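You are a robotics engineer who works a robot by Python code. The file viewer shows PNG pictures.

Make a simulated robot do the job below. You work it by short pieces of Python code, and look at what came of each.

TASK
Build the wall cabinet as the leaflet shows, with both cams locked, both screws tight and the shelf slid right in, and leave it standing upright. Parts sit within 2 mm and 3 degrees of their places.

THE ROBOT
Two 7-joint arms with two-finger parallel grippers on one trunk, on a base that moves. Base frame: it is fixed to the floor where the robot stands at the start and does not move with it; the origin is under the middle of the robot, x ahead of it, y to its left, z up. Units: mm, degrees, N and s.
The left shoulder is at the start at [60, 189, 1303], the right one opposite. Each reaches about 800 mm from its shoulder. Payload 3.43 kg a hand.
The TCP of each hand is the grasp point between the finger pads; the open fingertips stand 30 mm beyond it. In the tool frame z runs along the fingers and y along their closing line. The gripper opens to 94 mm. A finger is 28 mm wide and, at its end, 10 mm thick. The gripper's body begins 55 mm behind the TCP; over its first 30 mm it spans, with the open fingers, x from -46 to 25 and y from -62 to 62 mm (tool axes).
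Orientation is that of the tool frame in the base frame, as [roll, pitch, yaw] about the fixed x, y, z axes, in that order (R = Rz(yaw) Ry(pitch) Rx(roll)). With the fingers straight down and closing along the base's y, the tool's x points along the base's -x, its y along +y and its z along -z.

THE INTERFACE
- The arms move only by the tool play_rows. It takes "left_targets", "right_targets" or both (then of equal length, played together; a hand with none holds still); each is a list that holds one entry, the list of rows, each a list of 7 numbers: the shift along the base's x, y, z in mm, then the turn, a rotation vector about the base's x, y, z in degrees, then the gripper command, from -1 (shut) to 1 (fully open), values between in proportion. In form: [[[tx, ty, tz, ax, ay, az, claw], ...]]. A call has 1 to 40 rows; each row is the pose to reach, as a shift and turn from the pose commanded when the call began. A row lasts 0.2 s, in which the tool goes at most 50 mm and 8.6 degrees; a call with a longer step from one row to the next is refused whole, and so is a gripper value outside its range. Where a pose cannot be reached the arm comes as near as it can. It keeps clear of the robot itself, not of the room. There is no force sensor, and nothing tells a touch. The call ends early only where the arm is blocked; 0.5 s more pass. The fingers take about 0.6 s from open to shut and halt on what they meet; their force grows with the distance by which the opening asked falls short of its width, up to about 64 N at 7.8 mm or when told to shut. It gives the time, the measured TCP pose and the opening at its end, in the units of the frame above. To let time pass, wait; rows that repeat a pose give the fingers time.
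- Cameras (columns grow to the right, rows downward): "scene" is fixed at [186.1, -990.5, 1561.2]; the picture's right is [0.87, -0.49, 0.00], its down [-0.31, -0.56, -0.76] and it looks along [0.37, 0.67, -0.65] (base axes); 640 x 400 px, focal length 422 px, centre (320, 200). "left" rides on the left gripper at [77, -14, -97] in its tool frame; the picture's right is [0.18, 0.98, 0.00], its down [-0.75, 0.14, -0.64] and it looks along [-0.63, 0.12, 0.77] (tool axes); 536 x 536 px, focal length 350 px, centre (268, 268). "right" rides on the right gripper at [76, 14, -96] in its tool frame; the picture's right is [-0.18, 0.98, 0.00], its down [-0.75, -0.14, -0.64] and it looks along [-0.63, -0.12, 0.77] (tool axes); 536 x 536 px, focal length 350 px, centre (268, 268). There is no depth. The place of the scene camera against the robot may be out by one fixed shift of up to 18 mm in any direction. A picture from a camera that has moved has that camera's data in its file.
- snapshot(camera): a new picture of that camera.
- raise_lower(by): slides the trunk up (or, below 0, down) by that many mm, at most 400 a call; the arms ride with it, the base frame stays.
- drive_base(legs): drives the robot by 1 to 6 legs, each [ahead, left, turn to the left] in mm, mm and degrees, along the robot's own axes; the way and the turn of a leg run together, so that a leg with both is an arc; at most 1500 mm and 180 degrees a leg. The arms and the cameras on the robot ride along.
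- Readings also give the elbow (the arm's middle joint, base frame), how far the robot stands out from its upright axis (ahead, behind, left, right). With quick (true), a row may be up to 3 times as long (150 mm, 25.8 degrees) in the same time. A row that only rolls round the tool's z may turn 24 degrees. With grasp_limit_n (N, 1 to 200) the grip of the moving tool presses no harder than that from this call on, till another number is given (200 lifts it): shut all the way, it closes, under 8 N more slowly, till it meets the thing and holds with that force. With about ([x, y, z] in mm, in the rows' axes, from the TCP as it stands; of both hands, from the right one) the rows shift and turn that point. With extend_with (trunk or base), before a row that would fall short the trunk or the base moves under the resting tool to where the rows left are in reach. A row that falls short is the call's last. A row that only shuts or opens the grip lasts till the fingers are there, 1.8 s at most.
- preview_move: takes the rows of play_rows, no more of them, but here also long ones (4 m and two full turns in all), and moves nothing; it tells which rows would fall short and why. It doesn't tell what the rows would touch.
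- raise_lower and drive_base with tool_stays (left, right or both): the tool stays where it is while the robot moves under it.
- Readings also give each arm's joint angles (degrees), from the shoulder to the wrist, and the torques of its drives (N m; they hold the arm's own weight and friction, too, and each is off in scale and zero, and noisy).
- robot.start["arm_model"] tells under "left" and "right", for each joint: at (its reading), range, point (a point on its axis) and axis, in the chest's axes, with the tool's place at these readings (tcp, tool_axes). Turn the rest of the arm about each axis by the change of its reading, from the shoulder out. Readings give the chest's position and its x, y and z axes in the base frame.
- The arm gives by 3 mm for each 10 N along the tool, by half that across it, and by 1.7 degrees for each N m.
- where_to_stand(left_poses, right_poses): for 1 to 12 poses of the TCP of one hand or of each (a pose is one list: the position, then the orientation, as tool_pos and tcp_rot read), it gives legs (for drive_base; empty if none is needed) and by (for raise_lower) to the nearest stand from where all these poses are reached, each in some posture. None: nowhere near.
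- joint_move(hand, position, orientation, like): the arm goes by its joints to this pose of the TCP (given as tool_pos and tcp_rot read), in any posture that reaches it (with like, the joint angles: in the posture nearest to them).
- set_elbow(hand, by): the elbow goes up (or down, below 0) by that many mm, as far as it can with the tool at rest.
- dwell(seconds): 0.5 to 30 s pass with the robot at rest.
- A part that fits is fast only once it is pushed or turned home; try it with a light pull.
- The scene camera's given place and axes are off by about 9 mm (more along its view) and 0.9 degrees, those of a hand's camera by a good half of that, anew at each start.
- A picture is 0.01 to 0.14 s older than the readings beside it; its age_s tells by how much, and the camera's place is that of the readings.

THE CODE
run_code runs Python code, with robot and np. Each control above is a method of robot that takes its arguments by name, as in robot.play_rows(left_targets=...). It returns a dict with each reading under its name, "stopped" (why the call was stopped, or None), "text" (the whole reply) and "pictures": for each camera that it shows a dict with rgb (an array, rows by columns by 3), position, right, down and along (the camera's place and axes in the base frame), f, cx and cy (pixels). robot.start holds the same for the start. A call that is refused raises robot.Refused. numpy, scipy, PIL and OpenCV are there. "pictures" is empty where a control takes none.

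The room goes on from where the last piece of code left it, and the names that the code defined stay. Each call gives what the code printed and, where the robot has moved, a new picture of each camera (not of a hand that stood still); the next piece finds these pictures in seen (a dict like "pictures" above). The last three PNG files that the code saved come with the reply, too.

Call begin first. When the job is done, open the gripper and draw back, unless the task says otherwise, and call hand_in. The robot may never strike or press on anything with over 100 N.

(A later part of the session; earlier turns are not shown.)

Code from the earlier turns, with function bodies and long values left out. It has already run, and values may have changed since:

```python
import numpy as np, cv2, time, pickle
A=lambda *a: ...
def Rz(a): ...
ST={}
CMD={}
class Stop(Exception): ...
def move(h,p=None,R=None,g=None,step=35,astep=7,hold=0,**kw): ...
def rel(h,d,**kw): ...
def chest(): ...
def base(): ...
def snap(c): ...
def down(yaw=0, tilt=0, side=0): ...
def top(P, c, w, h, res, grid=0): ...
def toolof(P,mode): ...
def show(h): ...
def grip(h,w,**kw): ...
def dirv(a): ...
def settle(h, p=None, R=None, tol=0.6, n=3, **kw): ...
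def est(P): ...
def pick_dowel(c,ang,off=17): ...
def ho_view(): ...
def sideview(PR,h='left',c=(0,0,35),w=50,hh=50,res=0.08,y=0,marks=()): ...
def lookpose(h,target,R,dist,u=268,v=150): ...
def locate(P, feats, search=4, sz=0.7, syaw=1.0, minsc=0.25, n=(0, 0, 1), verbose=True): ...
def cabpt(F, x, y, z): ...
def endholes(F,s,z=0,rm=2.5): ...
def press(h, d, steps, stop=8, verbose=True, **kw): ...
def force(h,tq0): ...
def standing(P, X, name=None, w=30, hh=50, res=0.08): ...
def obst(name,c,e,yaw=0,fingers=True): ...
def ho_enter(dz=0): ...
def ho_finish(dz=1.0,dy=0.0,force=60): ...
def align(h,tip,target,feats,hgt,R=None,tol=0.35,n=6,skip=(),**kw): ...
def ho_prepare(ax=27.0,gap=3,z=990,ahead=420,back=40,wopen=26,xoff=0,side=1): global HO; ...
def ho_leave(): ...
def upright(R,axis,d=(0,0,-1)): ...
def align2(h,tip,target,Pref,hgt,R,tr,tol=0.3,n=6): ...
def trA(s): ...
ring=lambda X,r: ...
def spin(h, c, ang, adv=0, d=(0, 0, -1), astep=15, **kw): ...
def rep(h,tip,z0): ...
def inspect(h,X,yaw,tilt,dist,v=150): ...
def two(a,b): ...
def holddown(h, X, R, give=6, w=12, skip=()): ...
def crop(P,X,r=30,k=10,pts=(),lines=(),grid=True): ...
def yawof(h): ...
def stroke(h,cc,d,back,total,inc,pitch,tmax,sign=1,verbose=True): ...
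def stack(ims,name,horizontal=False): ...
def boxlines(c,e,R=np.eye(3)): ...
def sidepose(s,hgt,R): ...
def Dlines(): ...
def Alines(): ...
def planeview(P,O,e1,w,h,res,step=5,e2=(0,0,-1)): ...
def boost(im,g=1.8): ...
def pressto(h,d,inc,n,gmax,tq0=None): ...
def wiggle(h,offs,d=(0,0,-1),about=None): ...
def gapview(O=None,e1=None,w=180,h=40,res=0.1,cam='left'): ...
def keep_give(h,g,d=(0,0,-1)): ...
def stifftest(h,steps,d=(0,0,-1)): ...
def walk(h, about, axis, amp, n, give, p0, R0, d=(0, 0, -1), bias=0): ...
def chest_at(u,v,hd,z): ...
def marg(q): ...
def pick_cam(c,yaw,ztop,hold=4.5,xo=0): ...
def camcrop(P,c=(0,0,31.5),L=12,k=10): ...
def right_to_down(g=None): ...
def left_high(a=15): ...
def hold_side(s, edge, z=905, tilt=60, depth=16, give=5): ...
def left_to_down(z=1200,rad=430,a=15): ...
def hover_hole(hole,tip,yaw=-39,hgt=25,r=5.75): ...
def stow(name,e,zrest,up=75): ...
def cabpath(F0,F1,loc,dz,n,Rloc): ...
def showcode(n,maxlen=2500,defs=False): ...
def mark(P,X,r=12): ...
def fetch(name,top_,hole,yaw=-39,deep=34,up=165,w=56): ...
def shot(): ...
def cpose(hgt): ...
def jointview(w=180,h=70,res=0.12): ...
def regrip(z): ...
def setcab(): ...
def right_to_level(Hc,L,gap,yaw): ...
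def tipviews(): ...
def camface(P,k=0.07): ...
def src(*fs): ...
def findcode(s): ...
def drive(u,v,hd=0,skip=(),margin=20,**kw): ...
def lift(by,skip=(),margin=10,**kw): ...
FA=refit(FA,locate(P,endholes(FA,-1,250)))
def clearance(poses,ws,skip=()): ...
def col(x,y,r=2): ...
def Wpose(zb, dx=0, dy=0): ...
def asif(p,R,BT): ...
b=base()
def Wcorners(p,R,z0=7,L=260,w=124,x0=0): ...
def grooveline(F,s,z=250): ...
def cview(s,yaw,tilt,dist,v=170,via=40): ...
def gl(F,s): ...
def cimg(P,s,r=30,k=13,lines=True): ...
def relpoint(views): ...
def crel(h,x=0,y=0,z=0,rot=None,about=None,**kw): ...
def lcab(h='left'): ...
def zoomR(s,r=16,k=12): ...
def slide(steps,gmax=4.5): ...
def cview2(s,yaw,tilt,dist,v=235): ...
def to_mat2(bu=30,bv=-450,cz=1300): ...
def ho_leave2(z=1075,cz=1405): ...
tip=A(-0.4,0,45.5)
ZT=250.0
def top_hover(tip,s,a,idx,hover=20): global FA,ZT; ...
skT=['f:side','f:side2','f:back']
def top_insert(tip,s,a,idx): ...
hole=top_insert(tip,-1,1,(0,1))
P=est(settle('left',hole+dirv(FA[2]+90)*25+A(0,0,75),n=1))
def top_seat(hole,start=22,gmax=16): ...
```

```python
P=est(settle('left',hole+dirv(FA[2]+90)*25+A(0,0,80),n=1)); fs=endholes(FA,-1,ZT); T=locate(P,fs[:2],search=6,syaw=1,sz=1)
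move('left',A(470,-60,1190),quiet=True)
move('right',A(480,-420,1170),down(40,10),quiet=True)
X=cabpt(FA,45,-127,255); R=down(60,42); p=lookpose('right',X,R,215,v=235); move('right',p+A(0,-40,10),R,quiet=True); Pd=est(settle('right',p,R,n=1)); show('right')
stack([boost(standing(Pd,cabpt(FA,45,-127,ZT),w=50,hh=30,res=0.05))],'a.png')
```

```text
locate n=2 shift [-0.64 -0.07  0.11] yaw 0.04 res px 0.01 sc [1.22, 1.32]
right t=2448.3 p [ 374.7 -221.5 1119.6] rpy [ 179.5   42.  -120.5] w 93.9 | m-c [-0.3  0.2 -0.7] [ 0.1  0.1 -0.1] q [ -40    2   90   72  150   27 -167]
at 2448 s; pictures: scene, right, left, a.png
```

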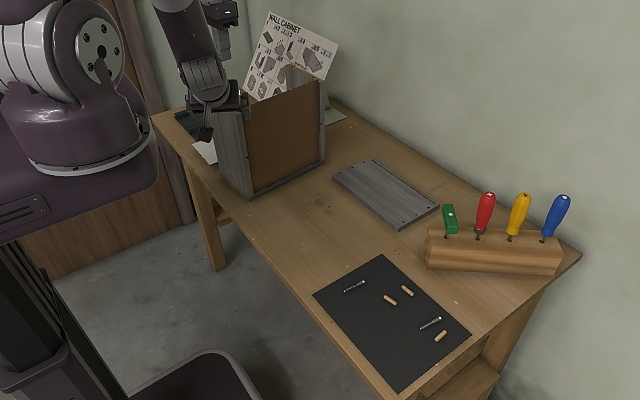

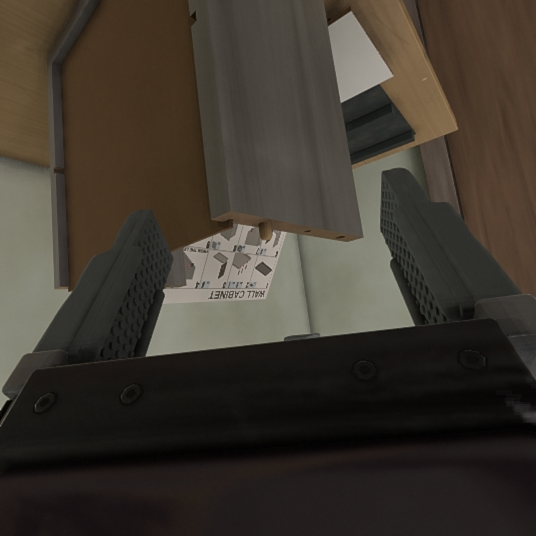

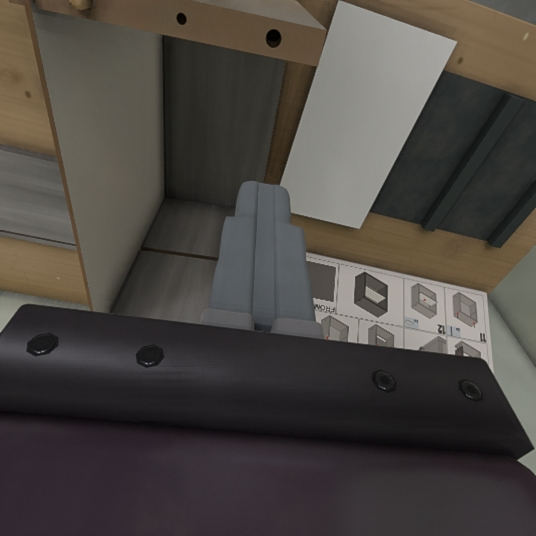

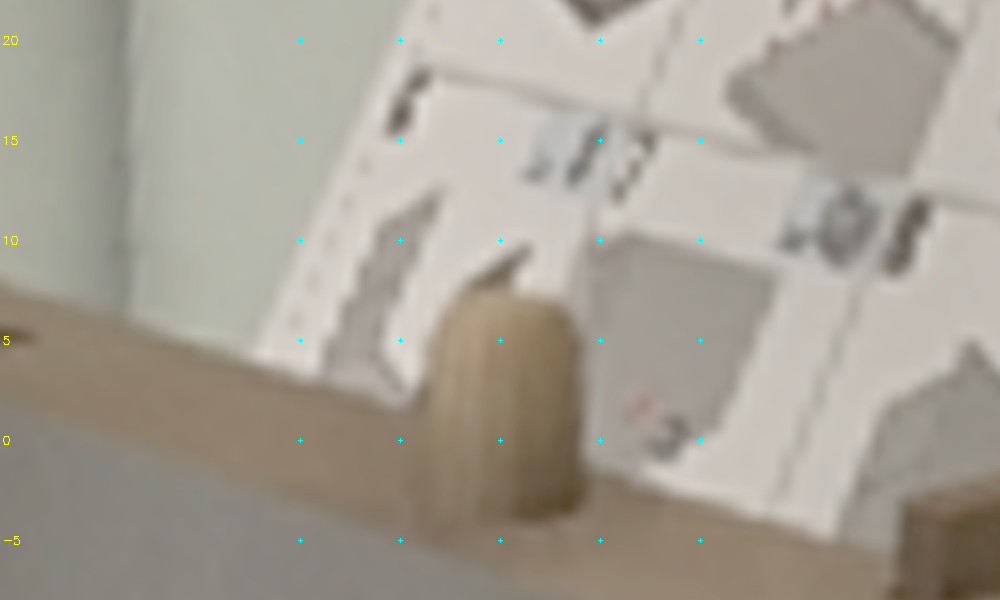

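```python
move('right',p+A(0,-50,15),R,quiet=True); move('right',A(480,-420,1170),down(40,10),quiet=True); move('right',A(460,-500,1160),down(0),quiet=True); show('right')
obst('dw1',cabpt(FA,45,-127,255),(4,4,6),FA[2]); setcab()
to_mat2()
P0,P1,P2=pick_dowel((517.3,-774.4),2.6)
ho_prepare(); i1=ho_enter(); ho_finish(); PL,PR=ho_view()
stack([i1,sideview(PR),sideview(PR,y=-13)],'a.png',True)
```

```text
right t=2452.9 p [ 458.4 -502.  1161.1] rpy [179.9  -0.1 179.9] w 93.9 | m-c [-0.5 -0.6  0.3] [ 0.  0. -0.] q [ -3  48 -10 124   0  17   2]
base [  28.5  -449.17    0.1 ] None stands out [467.0, 262.0, 259.0, 267.0]
chest [  30.13 -450.68 1303.3 ] None
[(array([ 516.45, -773.95]), np.float64(3.2553786963894815), np.float64(32.54409325311045), np.float64(8.304567085246772))]
width 6.4 [-0.03  1.79 -0.23]
width 6.4
left width 5.7
left width after 5.7
at 2494 s; pictures: scene, right, left, a.png
```

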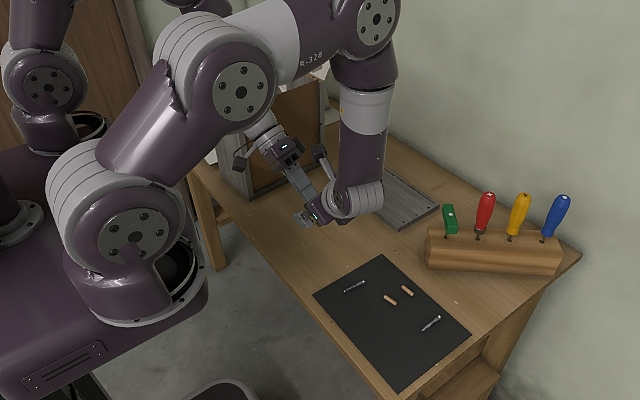

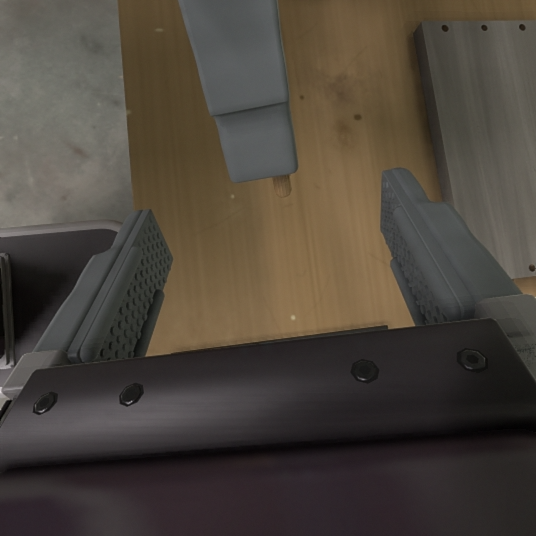

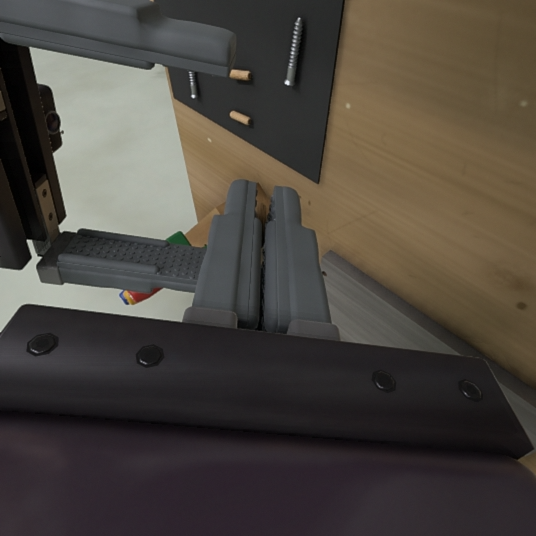

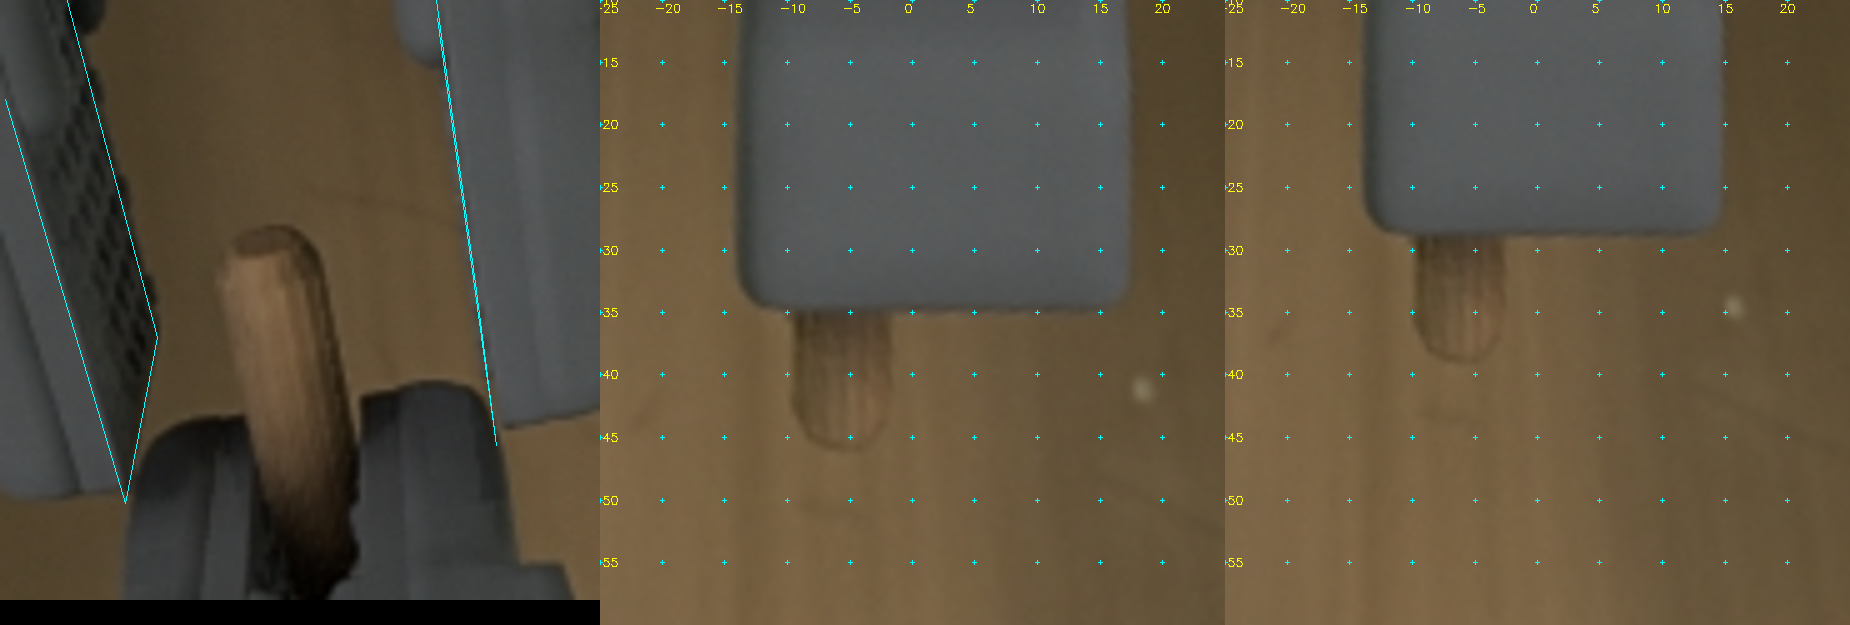

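```python
ho_leave2(); drive(40,-300,0)
tip=A(-6.0,0,44.8)
P=top_hover(tip,-1,-1,(0,1))
hole=top_insert(tip,-1,-1,(1,))
def top_seat(hole,start=22,gmax=16,target=9.3):
    yaw=FA[2]+90; grip('left',0,grasp_limit_n=60,skip=skT); settle('left',hole+A(0,0,30+start),down(yaw),step=8,skip=skT)
    tq0=A(ST['left_joint torques']); c0=CMD['left'][0].copy(); hs=[]
    for s in (6,11,15,18,20,21.5,23,24.5,26,27,28,29,30):
        move('left',c0-A(0,0,s),quiet=True,free=False,tol=40,step=3,skip=skT); m=toolof(snap('left'),'avg')[0]; g=m[2]-CMD['left'][0][2]; hs.append(m[2]-30-hole[2])
        print('  proud %.1f give %.1f'%(hs[-1],g),force('left',tq0).round(0))
        if g>gmax: break
    move('left',hole+A(0,0,75),step=8,quiet=True,skip=skT)
top_seat(hole)
```

```text
chest [  31.03 -449.89 1406.1 ] None
base [  39.96 -302.96   -0.1 ] None stands out [448.0, 258.0, 266.0, 361.0]
locate n=2 shift [-1.71 -0.43  0.13] yaw 0.04 res px 0.00 sc [1.25, 1.33]
FA [ 544.6  -100.74  -85.79] ZT 248.92941703483916
left t=2509.5 p [ 431.3  -64.6 1148.9] rpy [-179.9    0.  -175.9] w 6.0 | m-c [ 0.  -0.6 -0.3] [-0.1 -0.  -0. ] q [  9  34  17 115   0  14  -5]
locate n=1 shift [-0.07 -0.91  0.  ] yaw 0.00 res px 0.00 sc [1.11]
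  err [-0.63 -1.67 -0.43]
  err [ 0.46 -0.36 -0.19]
  err [-0.02  0.75 -0.11]
  err [ 0.2  -0.3  -0.72]
  err [-0.11  0.13  0.37]
  cmd 3.0 real 2.3 give 0.7 lat [-1.1  1.6  0. ] F [-0.  0.  1.]
  cmd 6.0 real 5.2 give 0.8 lat [1.  0.5 0. ] F [-1. -1. -1.]
  cmd 9.0 real 6.9 give 2.1 lat [ 0.1 -0.1  0. ] F [-1. -1. -5.]
  cmd 4.0 real 2.4 give 1.6 lat [-0.5  0.3  0. ] F [ 2. -0. -3.]
  cmd 8.0 real 3.6 give 4.4 lat [-0.7  1.1  0. ] F [ 2. -2. -8.]
  cmd 11.0 real 5.0 give 6.0 lat [-0.   0.1  0. ] F [  2.   1. -13.]
  cmd 14.0 real 7.7 give 6.3 lat [-0.4  0.2  0. ] F [  2.  -2. -13.]
  cmd 16.0 real 7.8 give 8.2 lat [-0.   0.3  0. ] F [  2.  -1. -19.]
tip depth about 14.737319405648805
  proud 16.9 give 0.7 [-0.  1.  0.]
  proud 16.7 give 5.5 [  1.  -0. -15.]
  proud 16.4 give 9.2 [  1.   1. -25.]
  proud 13.8 give 9.6 [  2.  -1. -29.]
  proud 12.5 give 10.3 [  2.  -2. -32.]
  proud 12.5 give 11.8 [  1.   0. -33.]
  proud 12.1 give 12.9 [  1.   1. -32.]
  proud 11.1 give 13.4 [ -0.   3. -36.]
  proud 10.7 give 14.5 [  1.   1. -38.]
  proud 9.9 give 14.6 [  1.   1. -37.]
  proud 8.3 give 14.1 [  3.  -2. -39.]
  proud 8.8 give 15.5 [  4.   0. -41.]
  proud 7.9 give 15.7 [  6.   2. -43.]
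at 2530 s; pictures: scene, right, left
```

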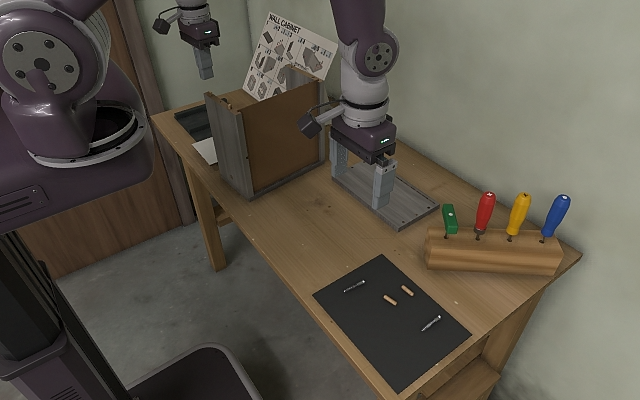

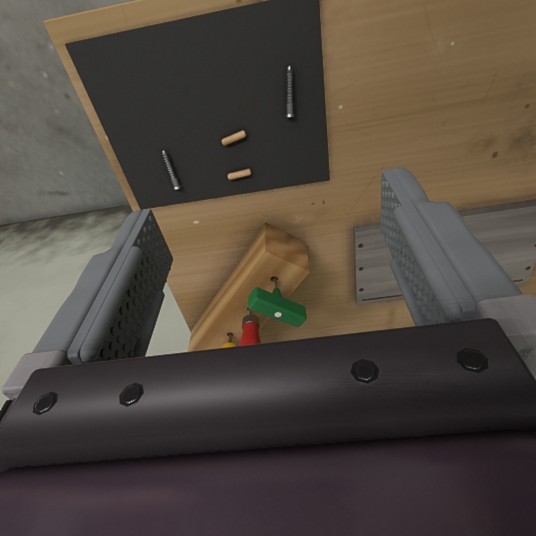

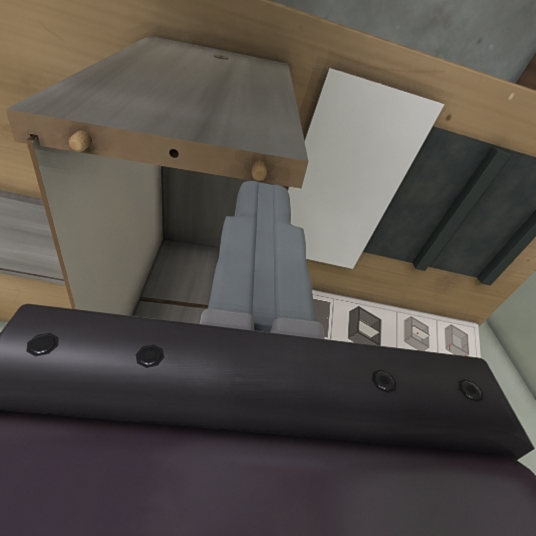

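```python
obst('dw2',cabpt(FA,-45,-127,255),(4,4,6),FA[2])
drive(-130,-300,0)
X=cabpt(FA,0,-127,255); R=down(4,48); p=lookpose('left',X,R,200,v=150); print(p)
move('left',p+A(-20,0,10),R,quiet=True); Pd=est(settle('left',p,R,n=1)); show('left')
stack([boost(standing(Pd,cabpt(FA,45*a,-127,ZT),w=30,hh=26,res=0.035)) for a in (-1,1)],'a.png',True)
```

```text
base [-128.43 -304.56    0.3 ] None stands out [452.0, 255.0, 289.0, 361.0]
[ 359.51 -116.27 1152.38]
left t=2534.6 p [ 357.7 -115.5 1151.2] rpy [ 179.6   47.9 -176.1] w 0.0 | m-c [-0.7  0.3 -0.4] [0.1 0.1 0.1] q [ -3  -1  90  74  10 -30  -5]
at 2535 s; pictures: scene, right, left, a.png
```

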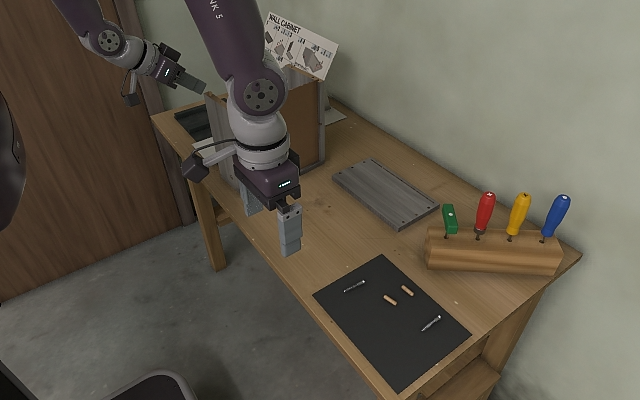

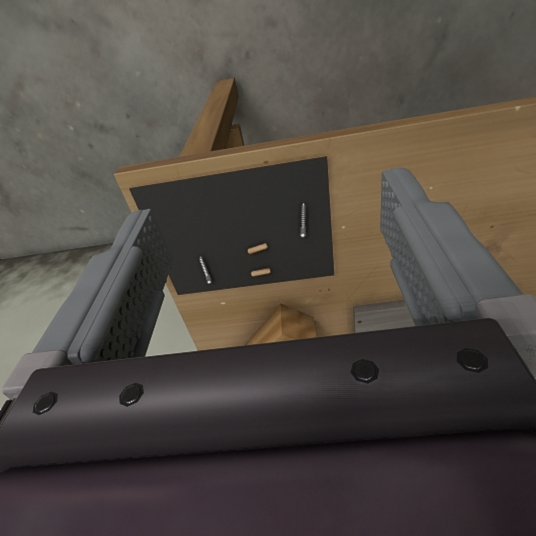

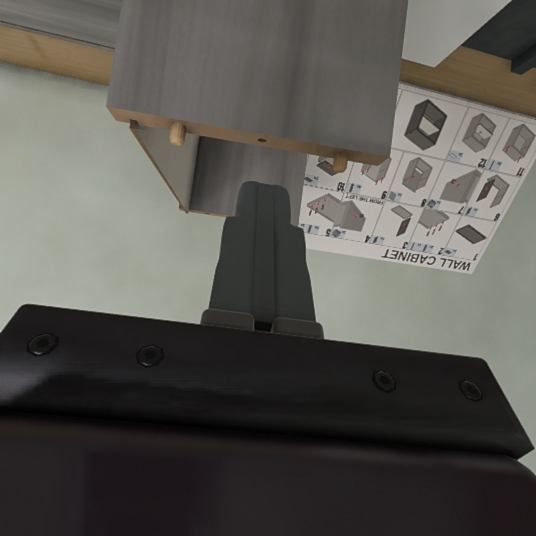

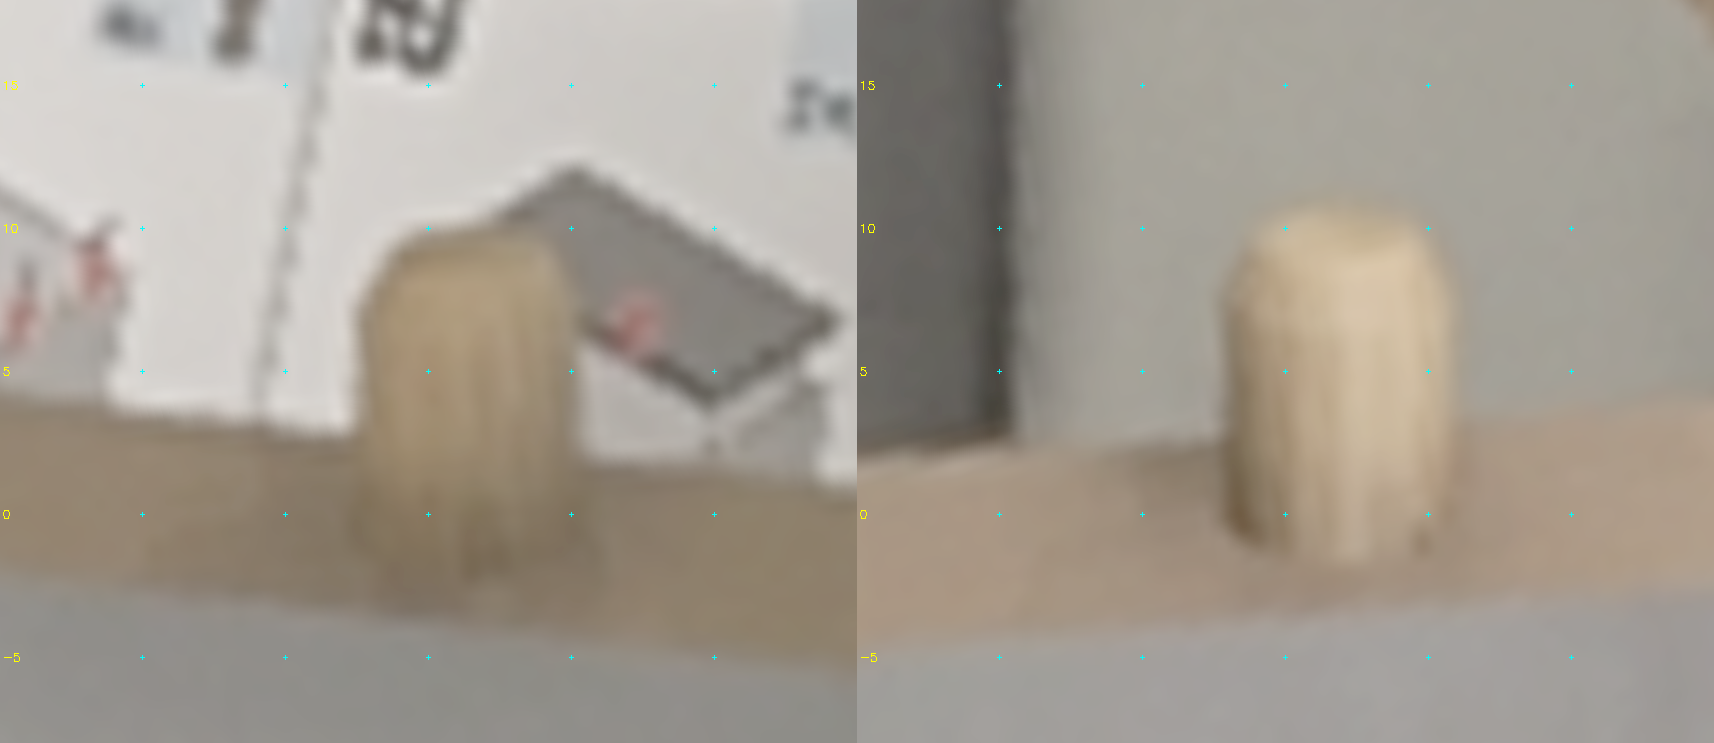

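```python
b=base(); move('left',A(b[0]+440,b[1]+189,1200),down(0),quiet=True); show('left')
to_mat2()
P0,P1,P2=pick_dowel((497.1,-654.8),-77.9)
ho_prepare(); i1=ho_enter(); ho_finish(); PL,PR=ho_view()
stack([i1,sideview(PR),sideview(PR,y=-13)],'a.png',True)
```

```text
PREVIEW left hand would fall short: row 5, 6, 7 (row 5: the arm can't take that pose from this posture; short by 4.0 mm and 3.0 degrees; another posture of the arm reaches the last pose; with extend_with the robot looks for a place from which the rows are in reach)
Traceback (most recent call last):
  File "code274", line 1, in <module>
    b=base(); move('left',A(b[0]+440,b[1]+189,1200),down(0),quiet=True); show('left')
              ~~~~^^^^^^^^^^^^^^^^^^^^^^^^^^^^^^^^^^^^^^^^^^^^^^^^^^^^^
Stop: preview
at 2535 s; pictures: scene
```

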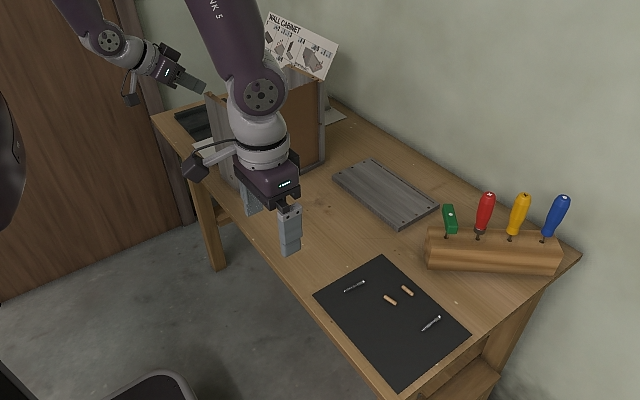

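```python
def inplane(h,rad,z,tilt,az=0,**kw):
    b=base(); S=A(b[0],b[1],0)+Rz(b[2])@A(60,189 if h=='left' else -189,0)
    move(h,S+dirv(b[2]+az)*rad+A(0,0,z),down(b[2]+az,tilt),quiet=True,**kw); show(h)
inplane('left',440,1190,50); inplane('left',400,1220,0)
to_mat2()
P0,P1,P2=pick_dowel((497.1,-654.8),-77.9)
ho_prepare(); i1=ho_enter(); ho_finish(); PL,PR=ho_view()
stack([i1,sideview(PR),sideview(PR,y=-13)],'a.png',True)
```

```text
left t=2535.5 p [ 370.4 -113.9 1190.5] rpy [-180.    50.  -179.8] w 0.0 | m-c [-0.  -0.4  0.2] [-0.  0. -0.] q [  0  -4  84  79   0 -29   0]
left t=2537.6 p [ 331.3 -114.2 1221.8] rpy [ 180.     0.  -179.5] w 0.0 | m-c [ 0.3 -0.3  0.5] [-0.   0.   0.1] q [ 0 23 33 89  0 35  1]
base [  27.49 -444.31    0.2 ] None stands out [464.0, 260.0, 257.0, 258.0]
chest [  29.21 -445.12 1302.  ] None
[(array([ 496.64, -653.84]), np.float64(-77.73428434161865), np.float64(31.949435545487688), np.float64(8.450447967586449))]
width 6.4 [-0.25 -0.59  1.04]
width 6.4
CLEARANCE row 12 3.7 left camera - side2
Traceback (most recent call last):
  File "code275", line 7, in <module>
    ho_prepare(); i1=ho_enter(); ho_finish(); PL,PR=ho_view()
    ~~~~~~~~~~^^
  File "code66", line 16, in ho_prepare
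    move('left',pr-Rr[:,2]*back+A(0,60,0),down(-90,20),g=gval(wopen),quiet=True); move('left',pr-Rr[:,2]*back,Rr,quiet=True)
    ~~~~^^^^^^^^^^^^^^^^^^^^^^^^^^^^^^^^^^^^^^^^^^^^^^^^^^^^^^^^^^^^^^^^^^^^^^^^
Stop: clearance
at 2560 s; pictures: scene, right, left
```

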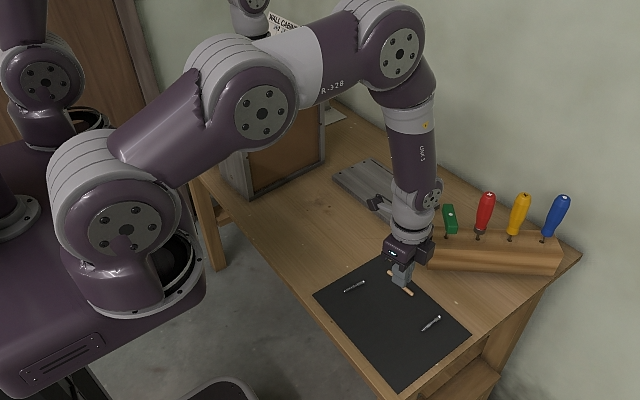

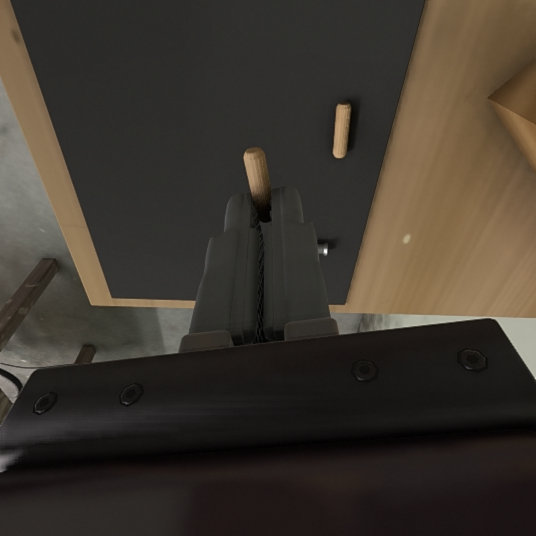

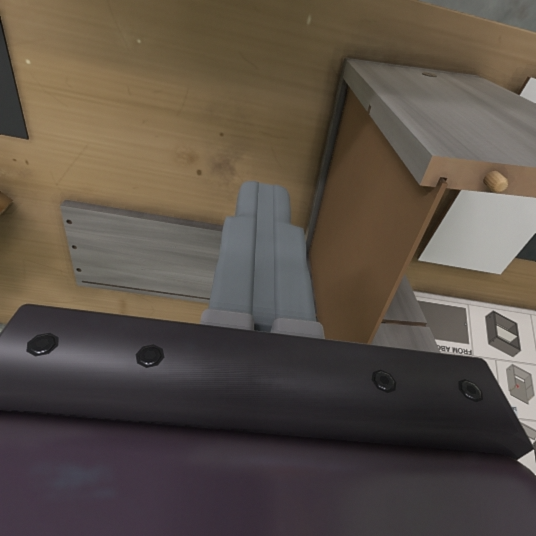

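```python
drive(28,-470,0)
ho_prepare(); i1=ho_enter(); ho_finish(); PL,PR=ho_view()
stack([i1,sideview(PR),sideview(PR,y=-13)],'a.png',True)
```

```text
base [  27.53 -473.13    0.5 ] None stands out [523.0, 260.0, 256.0, 280.0]
left width 6.0
left width after 6.0
at 2580 s; pictures: scene, right, left, a.png
```

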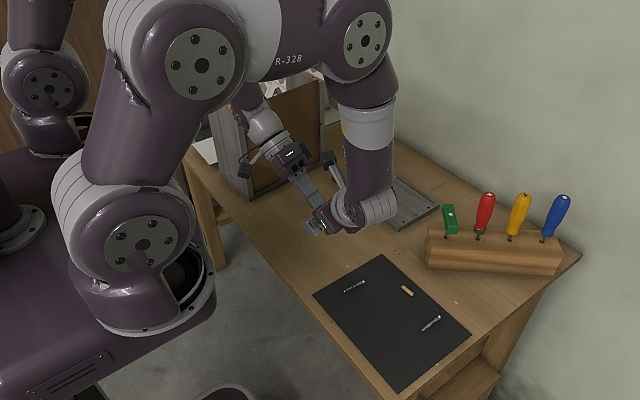

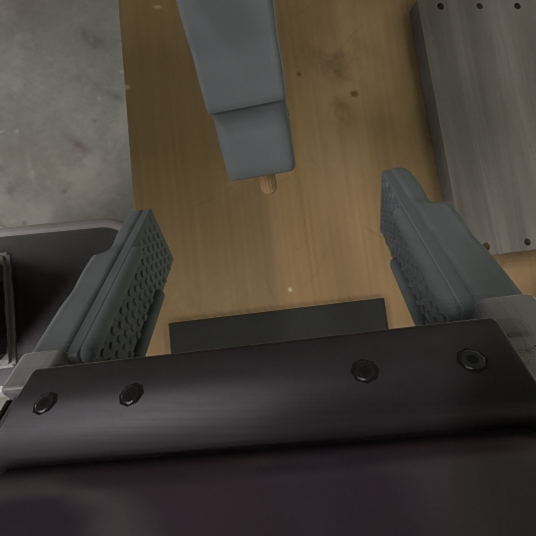

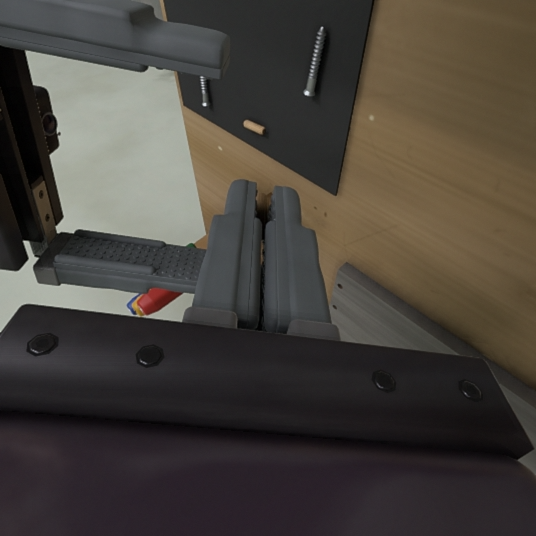

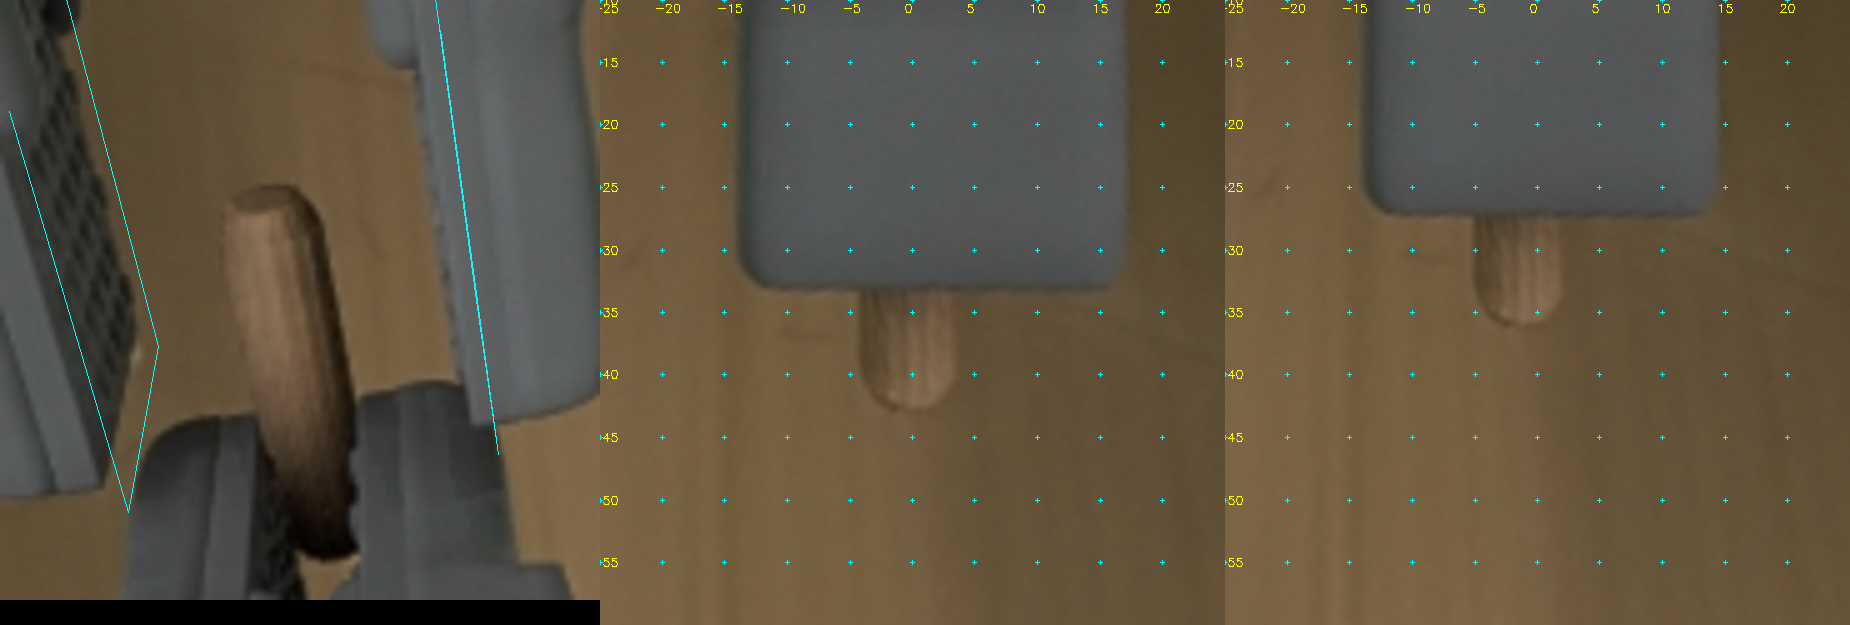

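```python
ho_leave2(); drive(185,-340,0)
tip=A(-0.5,0,43.2)
P=top_hover(tip,1,1,(0,1,2))
hole=top_insert(tip,1,1,(0,1))
top_seat(hole,start=24,gmax=15.5)
```

```text
chest [  32.5  -472.04 1403.2 ] None
base [ 188.57 -341.22    0.4 ] None stands out [445.0, 232.0, 265.0, 366.0]
locate n=3 shift [0.49 0.99 0.4 ] yaw 0.21 res px 0.11 sc [1.12, 1.18, 1.24]
FA [ 545.13 -100.22  -85.58] ZT 249.33349121630158
left t=2593.9 p [ 688.3 -134.7 1148.2] rpy [ 179.9    0.  -175.6] w 5.8 | m-c [-0.8  0.3  0.2] [ 0.1 -0.   0.1] q [ 2 48  8 93  0 31  2]
locate n=2 shift [-0.71 -0.37  0.13] yaw -0.05 res px 0.08 sc [1.02, 1.06]
  err [ 0.77 -1.67 -2.67]
  err [-0.55  0.06 -0.5 ]
  err [0.34 0.05 0.23]
  cmd 3.0 real 2.6 give 0.4 lat [-0.6  0.   0. ] F [-0.  0.  1.]
  cmd 6.0 real 4.2 give 1.8 lat [ 0.8 -0.8  0. ] F [-0.  1. -4.]
  cmd 9.0 real 5.5 give 3.5 lat [0.1 0.2 0. ] F [ 1.  0. -6.]
  cmd 4.0 real 1.5 give 2.5 lat [ 0.8 -0.5  0. ] F [-1. -2. -3.]
  cmd 8.0 real 2.9 give 5.1 lat [ 1.1 -0.6  0. ] F [ 0. -2. -9.]
  cmd 11.0 real 5.1 give 5.9 lat [ 0.6 -1.2  0. ] F [ -0.  -1. -11.]
  cmd 14.0 real 7.7 give 6.3 lat [1.  0.2 0. ] F [  1.   0. -11.]
  cmd 16.0 real 7.8 give 8.2 lat [ 1.1 -0.   0. ] F [ -2.  -2. -10.]
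tip depth about 13.790922289557557
  proud 18.7 give 0.5 [ 0.  0. -0.]
  proud 17.4 give 4.2 [ 2. -1. -9.]
  proud 16.9 give 7.8 [ -1.   1. -18.]
  proud 16.3 give 10.1 [  1.  -0. -24.]
  proud 15.9 give 11.7 [  0.  -1. -24.]
  proud 15.4 give 12.7 [  1.  -0. -27.]
  proud 14.2 give 13.0 [  1.  -1. -28.]
  proud 13.2 give 13.5 [  2.  -0. -30.]
  proud 11.9 give 13.7 [  2.  -2. -32.]
  proud 11.7 give 14.6 [  1.  -4. -33.]
  proud 11.6 give 15.4 [  1.  -0. -33.]
  proud 11.9 give 16.8 [  2.  -1. -35.]
at 2613 s; pictures: scene, right, left
```

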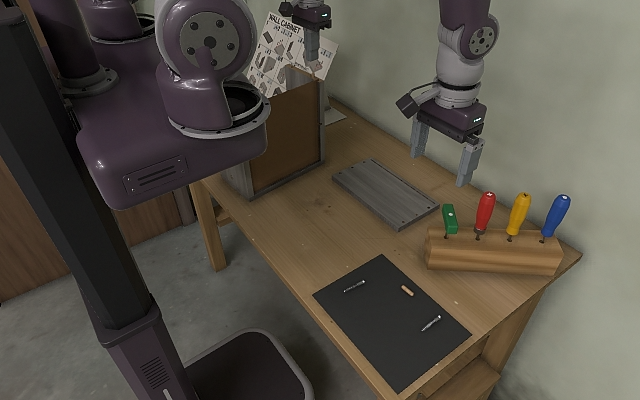

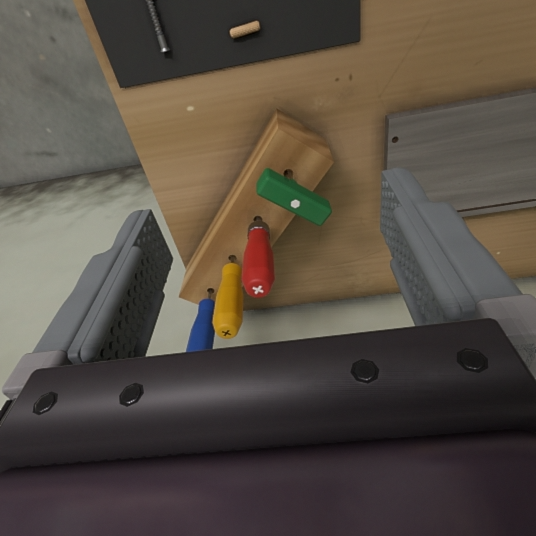

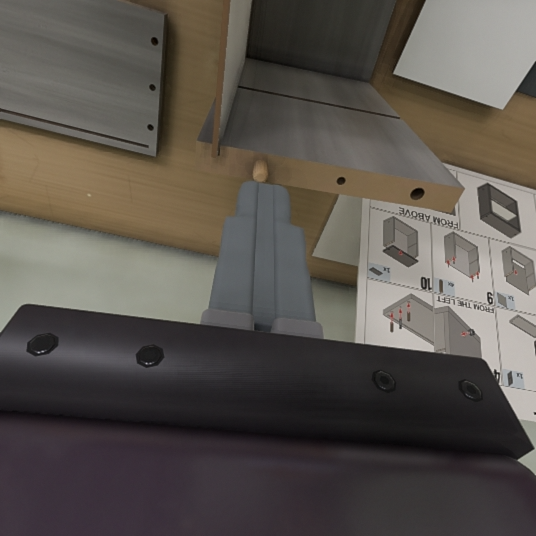

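```python
rel('left',[-60,0,0],quiet=True); rel('right',[-60,0,0],quiet=True)
drive(245,-335,0)
def top_seat(hole,s,start=17,gmax=17.2,idx=(1,)):
    yaw=FA[2]+90; grip('left',0,grasp_limit_n=60,skip=skT)
    P=est(settle('left',hole+dirv(yaw)*8+A(0,0,70),down(yaw),step=12,skip=skT,n=1)); fs=endholes(FA,s,ZT); T=locate(P,[fs[i] for i in idx],search=5,syaw=0.15,sz=0.7); hole=T(hole)
    settle('left',hole+A(0,0,30+start),down(yaw),step=8,skip=skT)
    tq0=A(ST['left_joint torques']); c0=CMD['left'][0].copy(); z0=hole[2]+30
    for t in (9,4,0,-3,-5,-6.5,-7.5,-8.5,-9.3,-10):
        move('left',A(c0[0],c0[1],z0+t),quiet=True,free=False,tol=40,step=3,skip=skT); m=toolof(snap('left'),'avg')[0]; g=m[2]-CMD['left'][0][2]
        print('  proud %.1f give %.1f'%(m[2]-z0,g),force('left',tq0).round(0))
        if g>gmax: break
    move('left',hole+A(0,0,75),step=8,quiet=True,skip=skT)
top_seat(hole,1,idx=(0,1))
```

```text
base [ 247.24 -336.24    0.4 ] None stands out [476.0, 254.0, 257.0, 366.0]
locate n=2 shift [ 0.32 -0.23 -0.58] yaw -0.05 res px 0.11 sc [1.04, 1.13]
  proud 12.7 give 3.7 [-0. -1. -5.]
  proud 12.1 give 8.1 [  0.  -2. -18.]
  proud 12.1 give 12.1 [  2.  -2. -29.]
  proud 12.1 give 15.1 [  2.  -4. -34.]
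  proud 11.5 give 16.5 [  2.  -3. -37.]
  proud 10.9 give 17.4 [  3.  -7. -40.]
at 2626 s; pictures: scene, right
```

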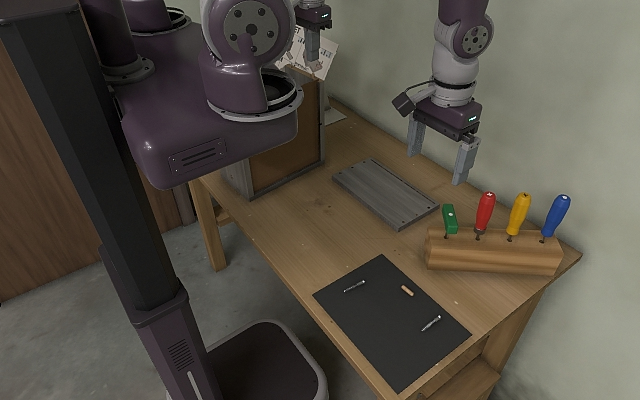

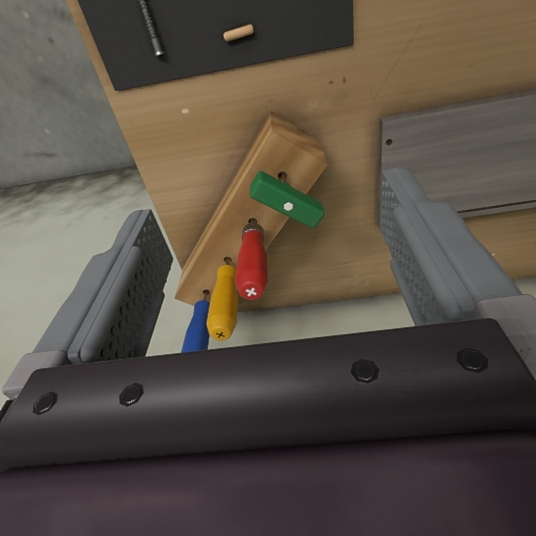

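```python
obst('dw3',cabpt(FA,45,127,255),(4,4,6),FA[2])
to_mat2(30,-470)
P0,P1,P2=pick_dowel((543.7,-658.7),-85.6)
ho_prepare(); i1=ho_enter(); ho_finish(); PL,PR=ho_view()
stack([i1,sideview(PR),sideview(PR,y=-13)],'a.png',True)
```

```text
base [  30.11 -471.03    0.2 ] None stands out [465.0, 264.0, 265.0, 261.0]
chest [  34.33 -472.77 1299.3 ] None
[(array([ 543.86, -656.95]), np.float64(-87.10670363893058), np.float64(31.097848453592412), np.float64(8.255895132490894))]
width 6.6 [ 0.15 -0.68 -0.55]
width 6.6
left width 6.1
left width after 6.1
at 2665 s; pictures: scene, right, left, a.png
```

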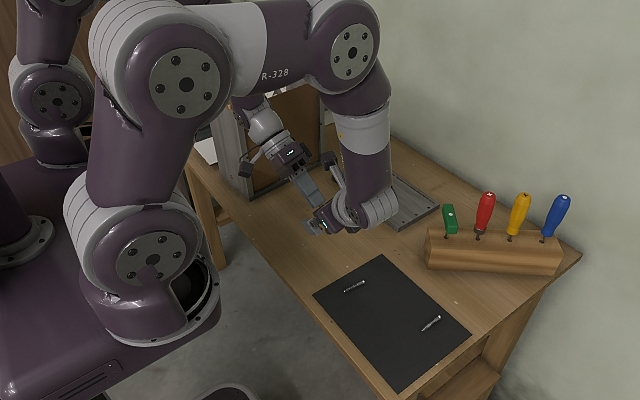

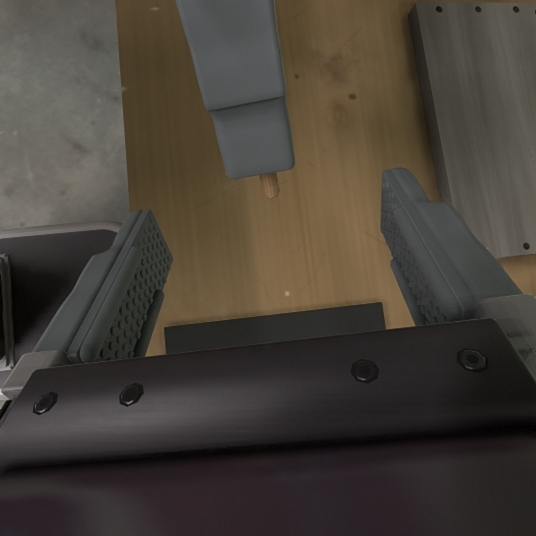

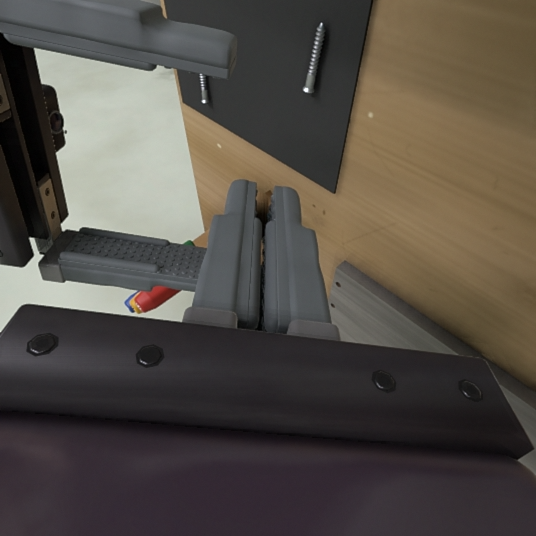

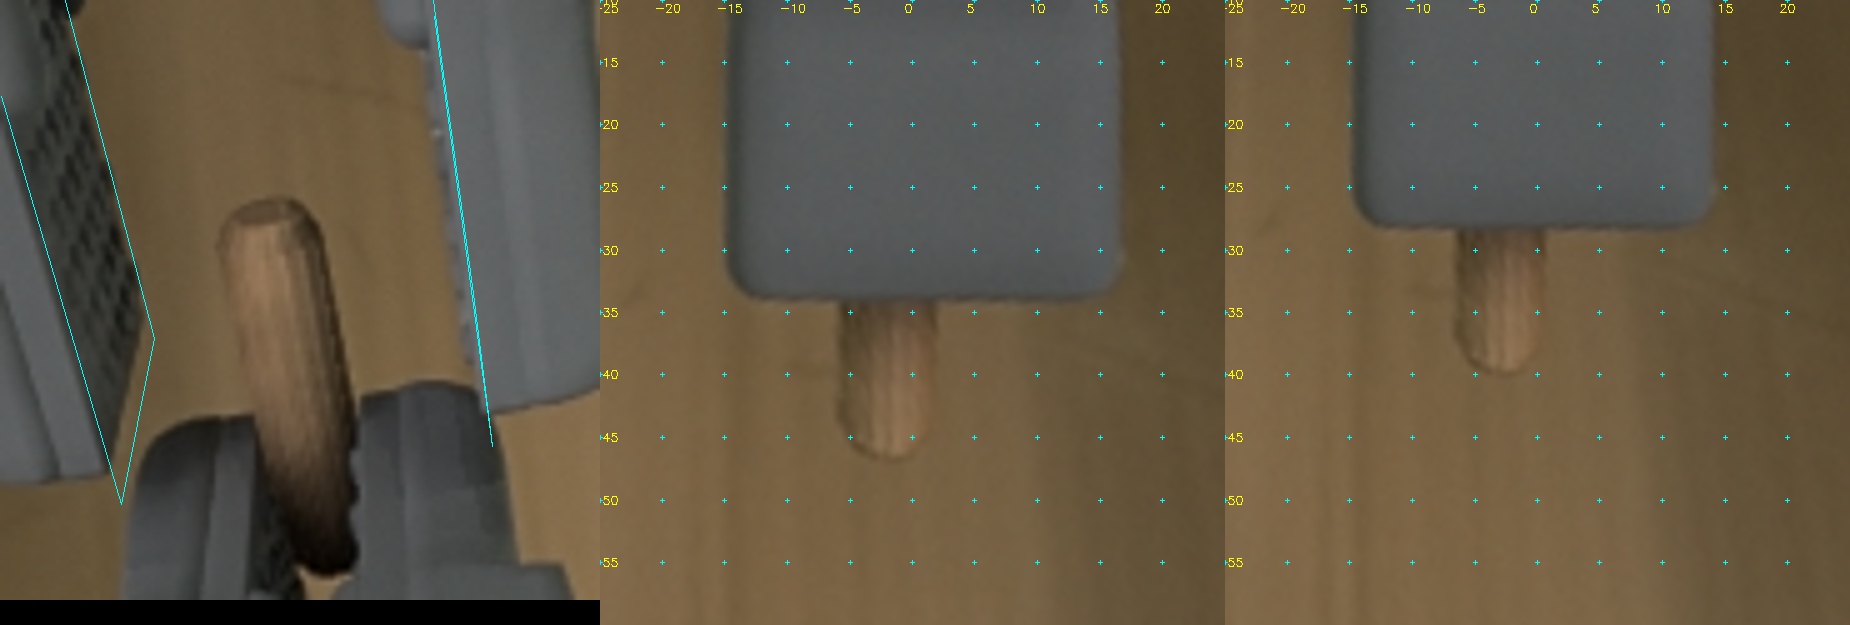

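```python
ho_leave2(); drive(150,-300,0); drive(243,-240,0)
tip=A(-1.8,0,46.2)
P=top_hover(tip,1,-1,(0,1))
hole=top_insert(tip,1,-1,(1,))
top_seat(hole,1,start=21,gmax=18.2)
```

```text
chest [  35.37 -471.69 1403.4 ] None
base [ 155.71 -299.24    0.5 ] None stands out [447.0, 264.0, 265.0, 365.0]
base [ 242.3  -239.99    0.7 ] None stands out [446.0, 255.0, 265.0, 365.0]
locate n=2 shift [ 0.23  0.15 -0.1 ] yaw 0.12 res px 0.01 sc [1.24, 1.35]
FA [ 545.43 -100.34  -85.46] ZT 249.2363732461729
left t=2681.8 p [ 682.7  -44.6 1150.5] rpy [ 179.9   -0.  -175.6] w 6.1 | m-c [-0.3 -0.1 -0.5] [0.1 0.  0. ] q [  0  39  14 105   0  22   4]
locate n=1 shift [-0.7   0.07 -0.  ] yaw 0.00 res px 0.00 sc [1.25]
  err [ 0.55 -0.53 -1.15]
  err [-0.43 -0.81 -1.  ]
  err [-0.9   0.36 -0.07]
  err [ 0.49 -0.13  0.33]
  err [ 0.17 -0.35 -0.2 ]
  err [-1.05  0.68 -0.05]
  cmd 3.0 real 3.0 give -0.0 lat [1.9 0.3 0. ] F [-0.  0.  0.]
  cmd 6.0 real 6.1 give -0.1 lat [0.2 0.7 0. ] F [-0.  0. -2.]
  cmd 9.0 real 7.0 give 2.0 lat [0.9 0.2 0. ] F [ 1.  0. -6.]
  cmd 4.0 real 2.0 give 2.0 lat [1.3 0.6 0. ] F [ 0.  1. -2.]
  cmd 8.0 real 4.6 give 3.4 lat [ 1.6 -0.3  0. ] F [-2.  0. -5.]
  cmd 11.0 real 5.7 give 5.3 lat [0.6 0.7 0. ] F [-1. -2. -8.]
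  cmd 14.0 real 6.9 give 7.1 lat [1.7 0.4 0. ] F [  2.  -1. -12.]
  cmd 16.0 real 8.9 give 7.1 lat [2.5 1.4 0. ] F [ -0.  -2. -12.]
tip depth about 15.793114039119246
locate n=1 shift [-1.23 -0.45 -0.  ] yaw 0.00 res px 0.00 sc [1.29]
  proud 17.4 give 8.4 [ -2.   1. -20.]
  proud 15.2 give 11.2 [  2.   1. -29.]
  proud 12.3 give 12.3 [  1.   1. -32.]
  proud 11.1 give 14.1 [  1.  -1. -36.]
  proud 9.8 give 14.8 [  1.  -0. -40.]
  proud 8.7 give 15.2 [  2.  -2. -40.]
  proud 9.3 give 16.8 [  2.  -4. -42.]
  proud 8.1 give 16.6 [  2.   3. -43.]
  proud 8.3 give 17.6 [  2.  -2. -42.]
  proud 7.8 give 17.8 [  4.  -1. -45.]
at 2705 s; pictures: scene, right, left
```

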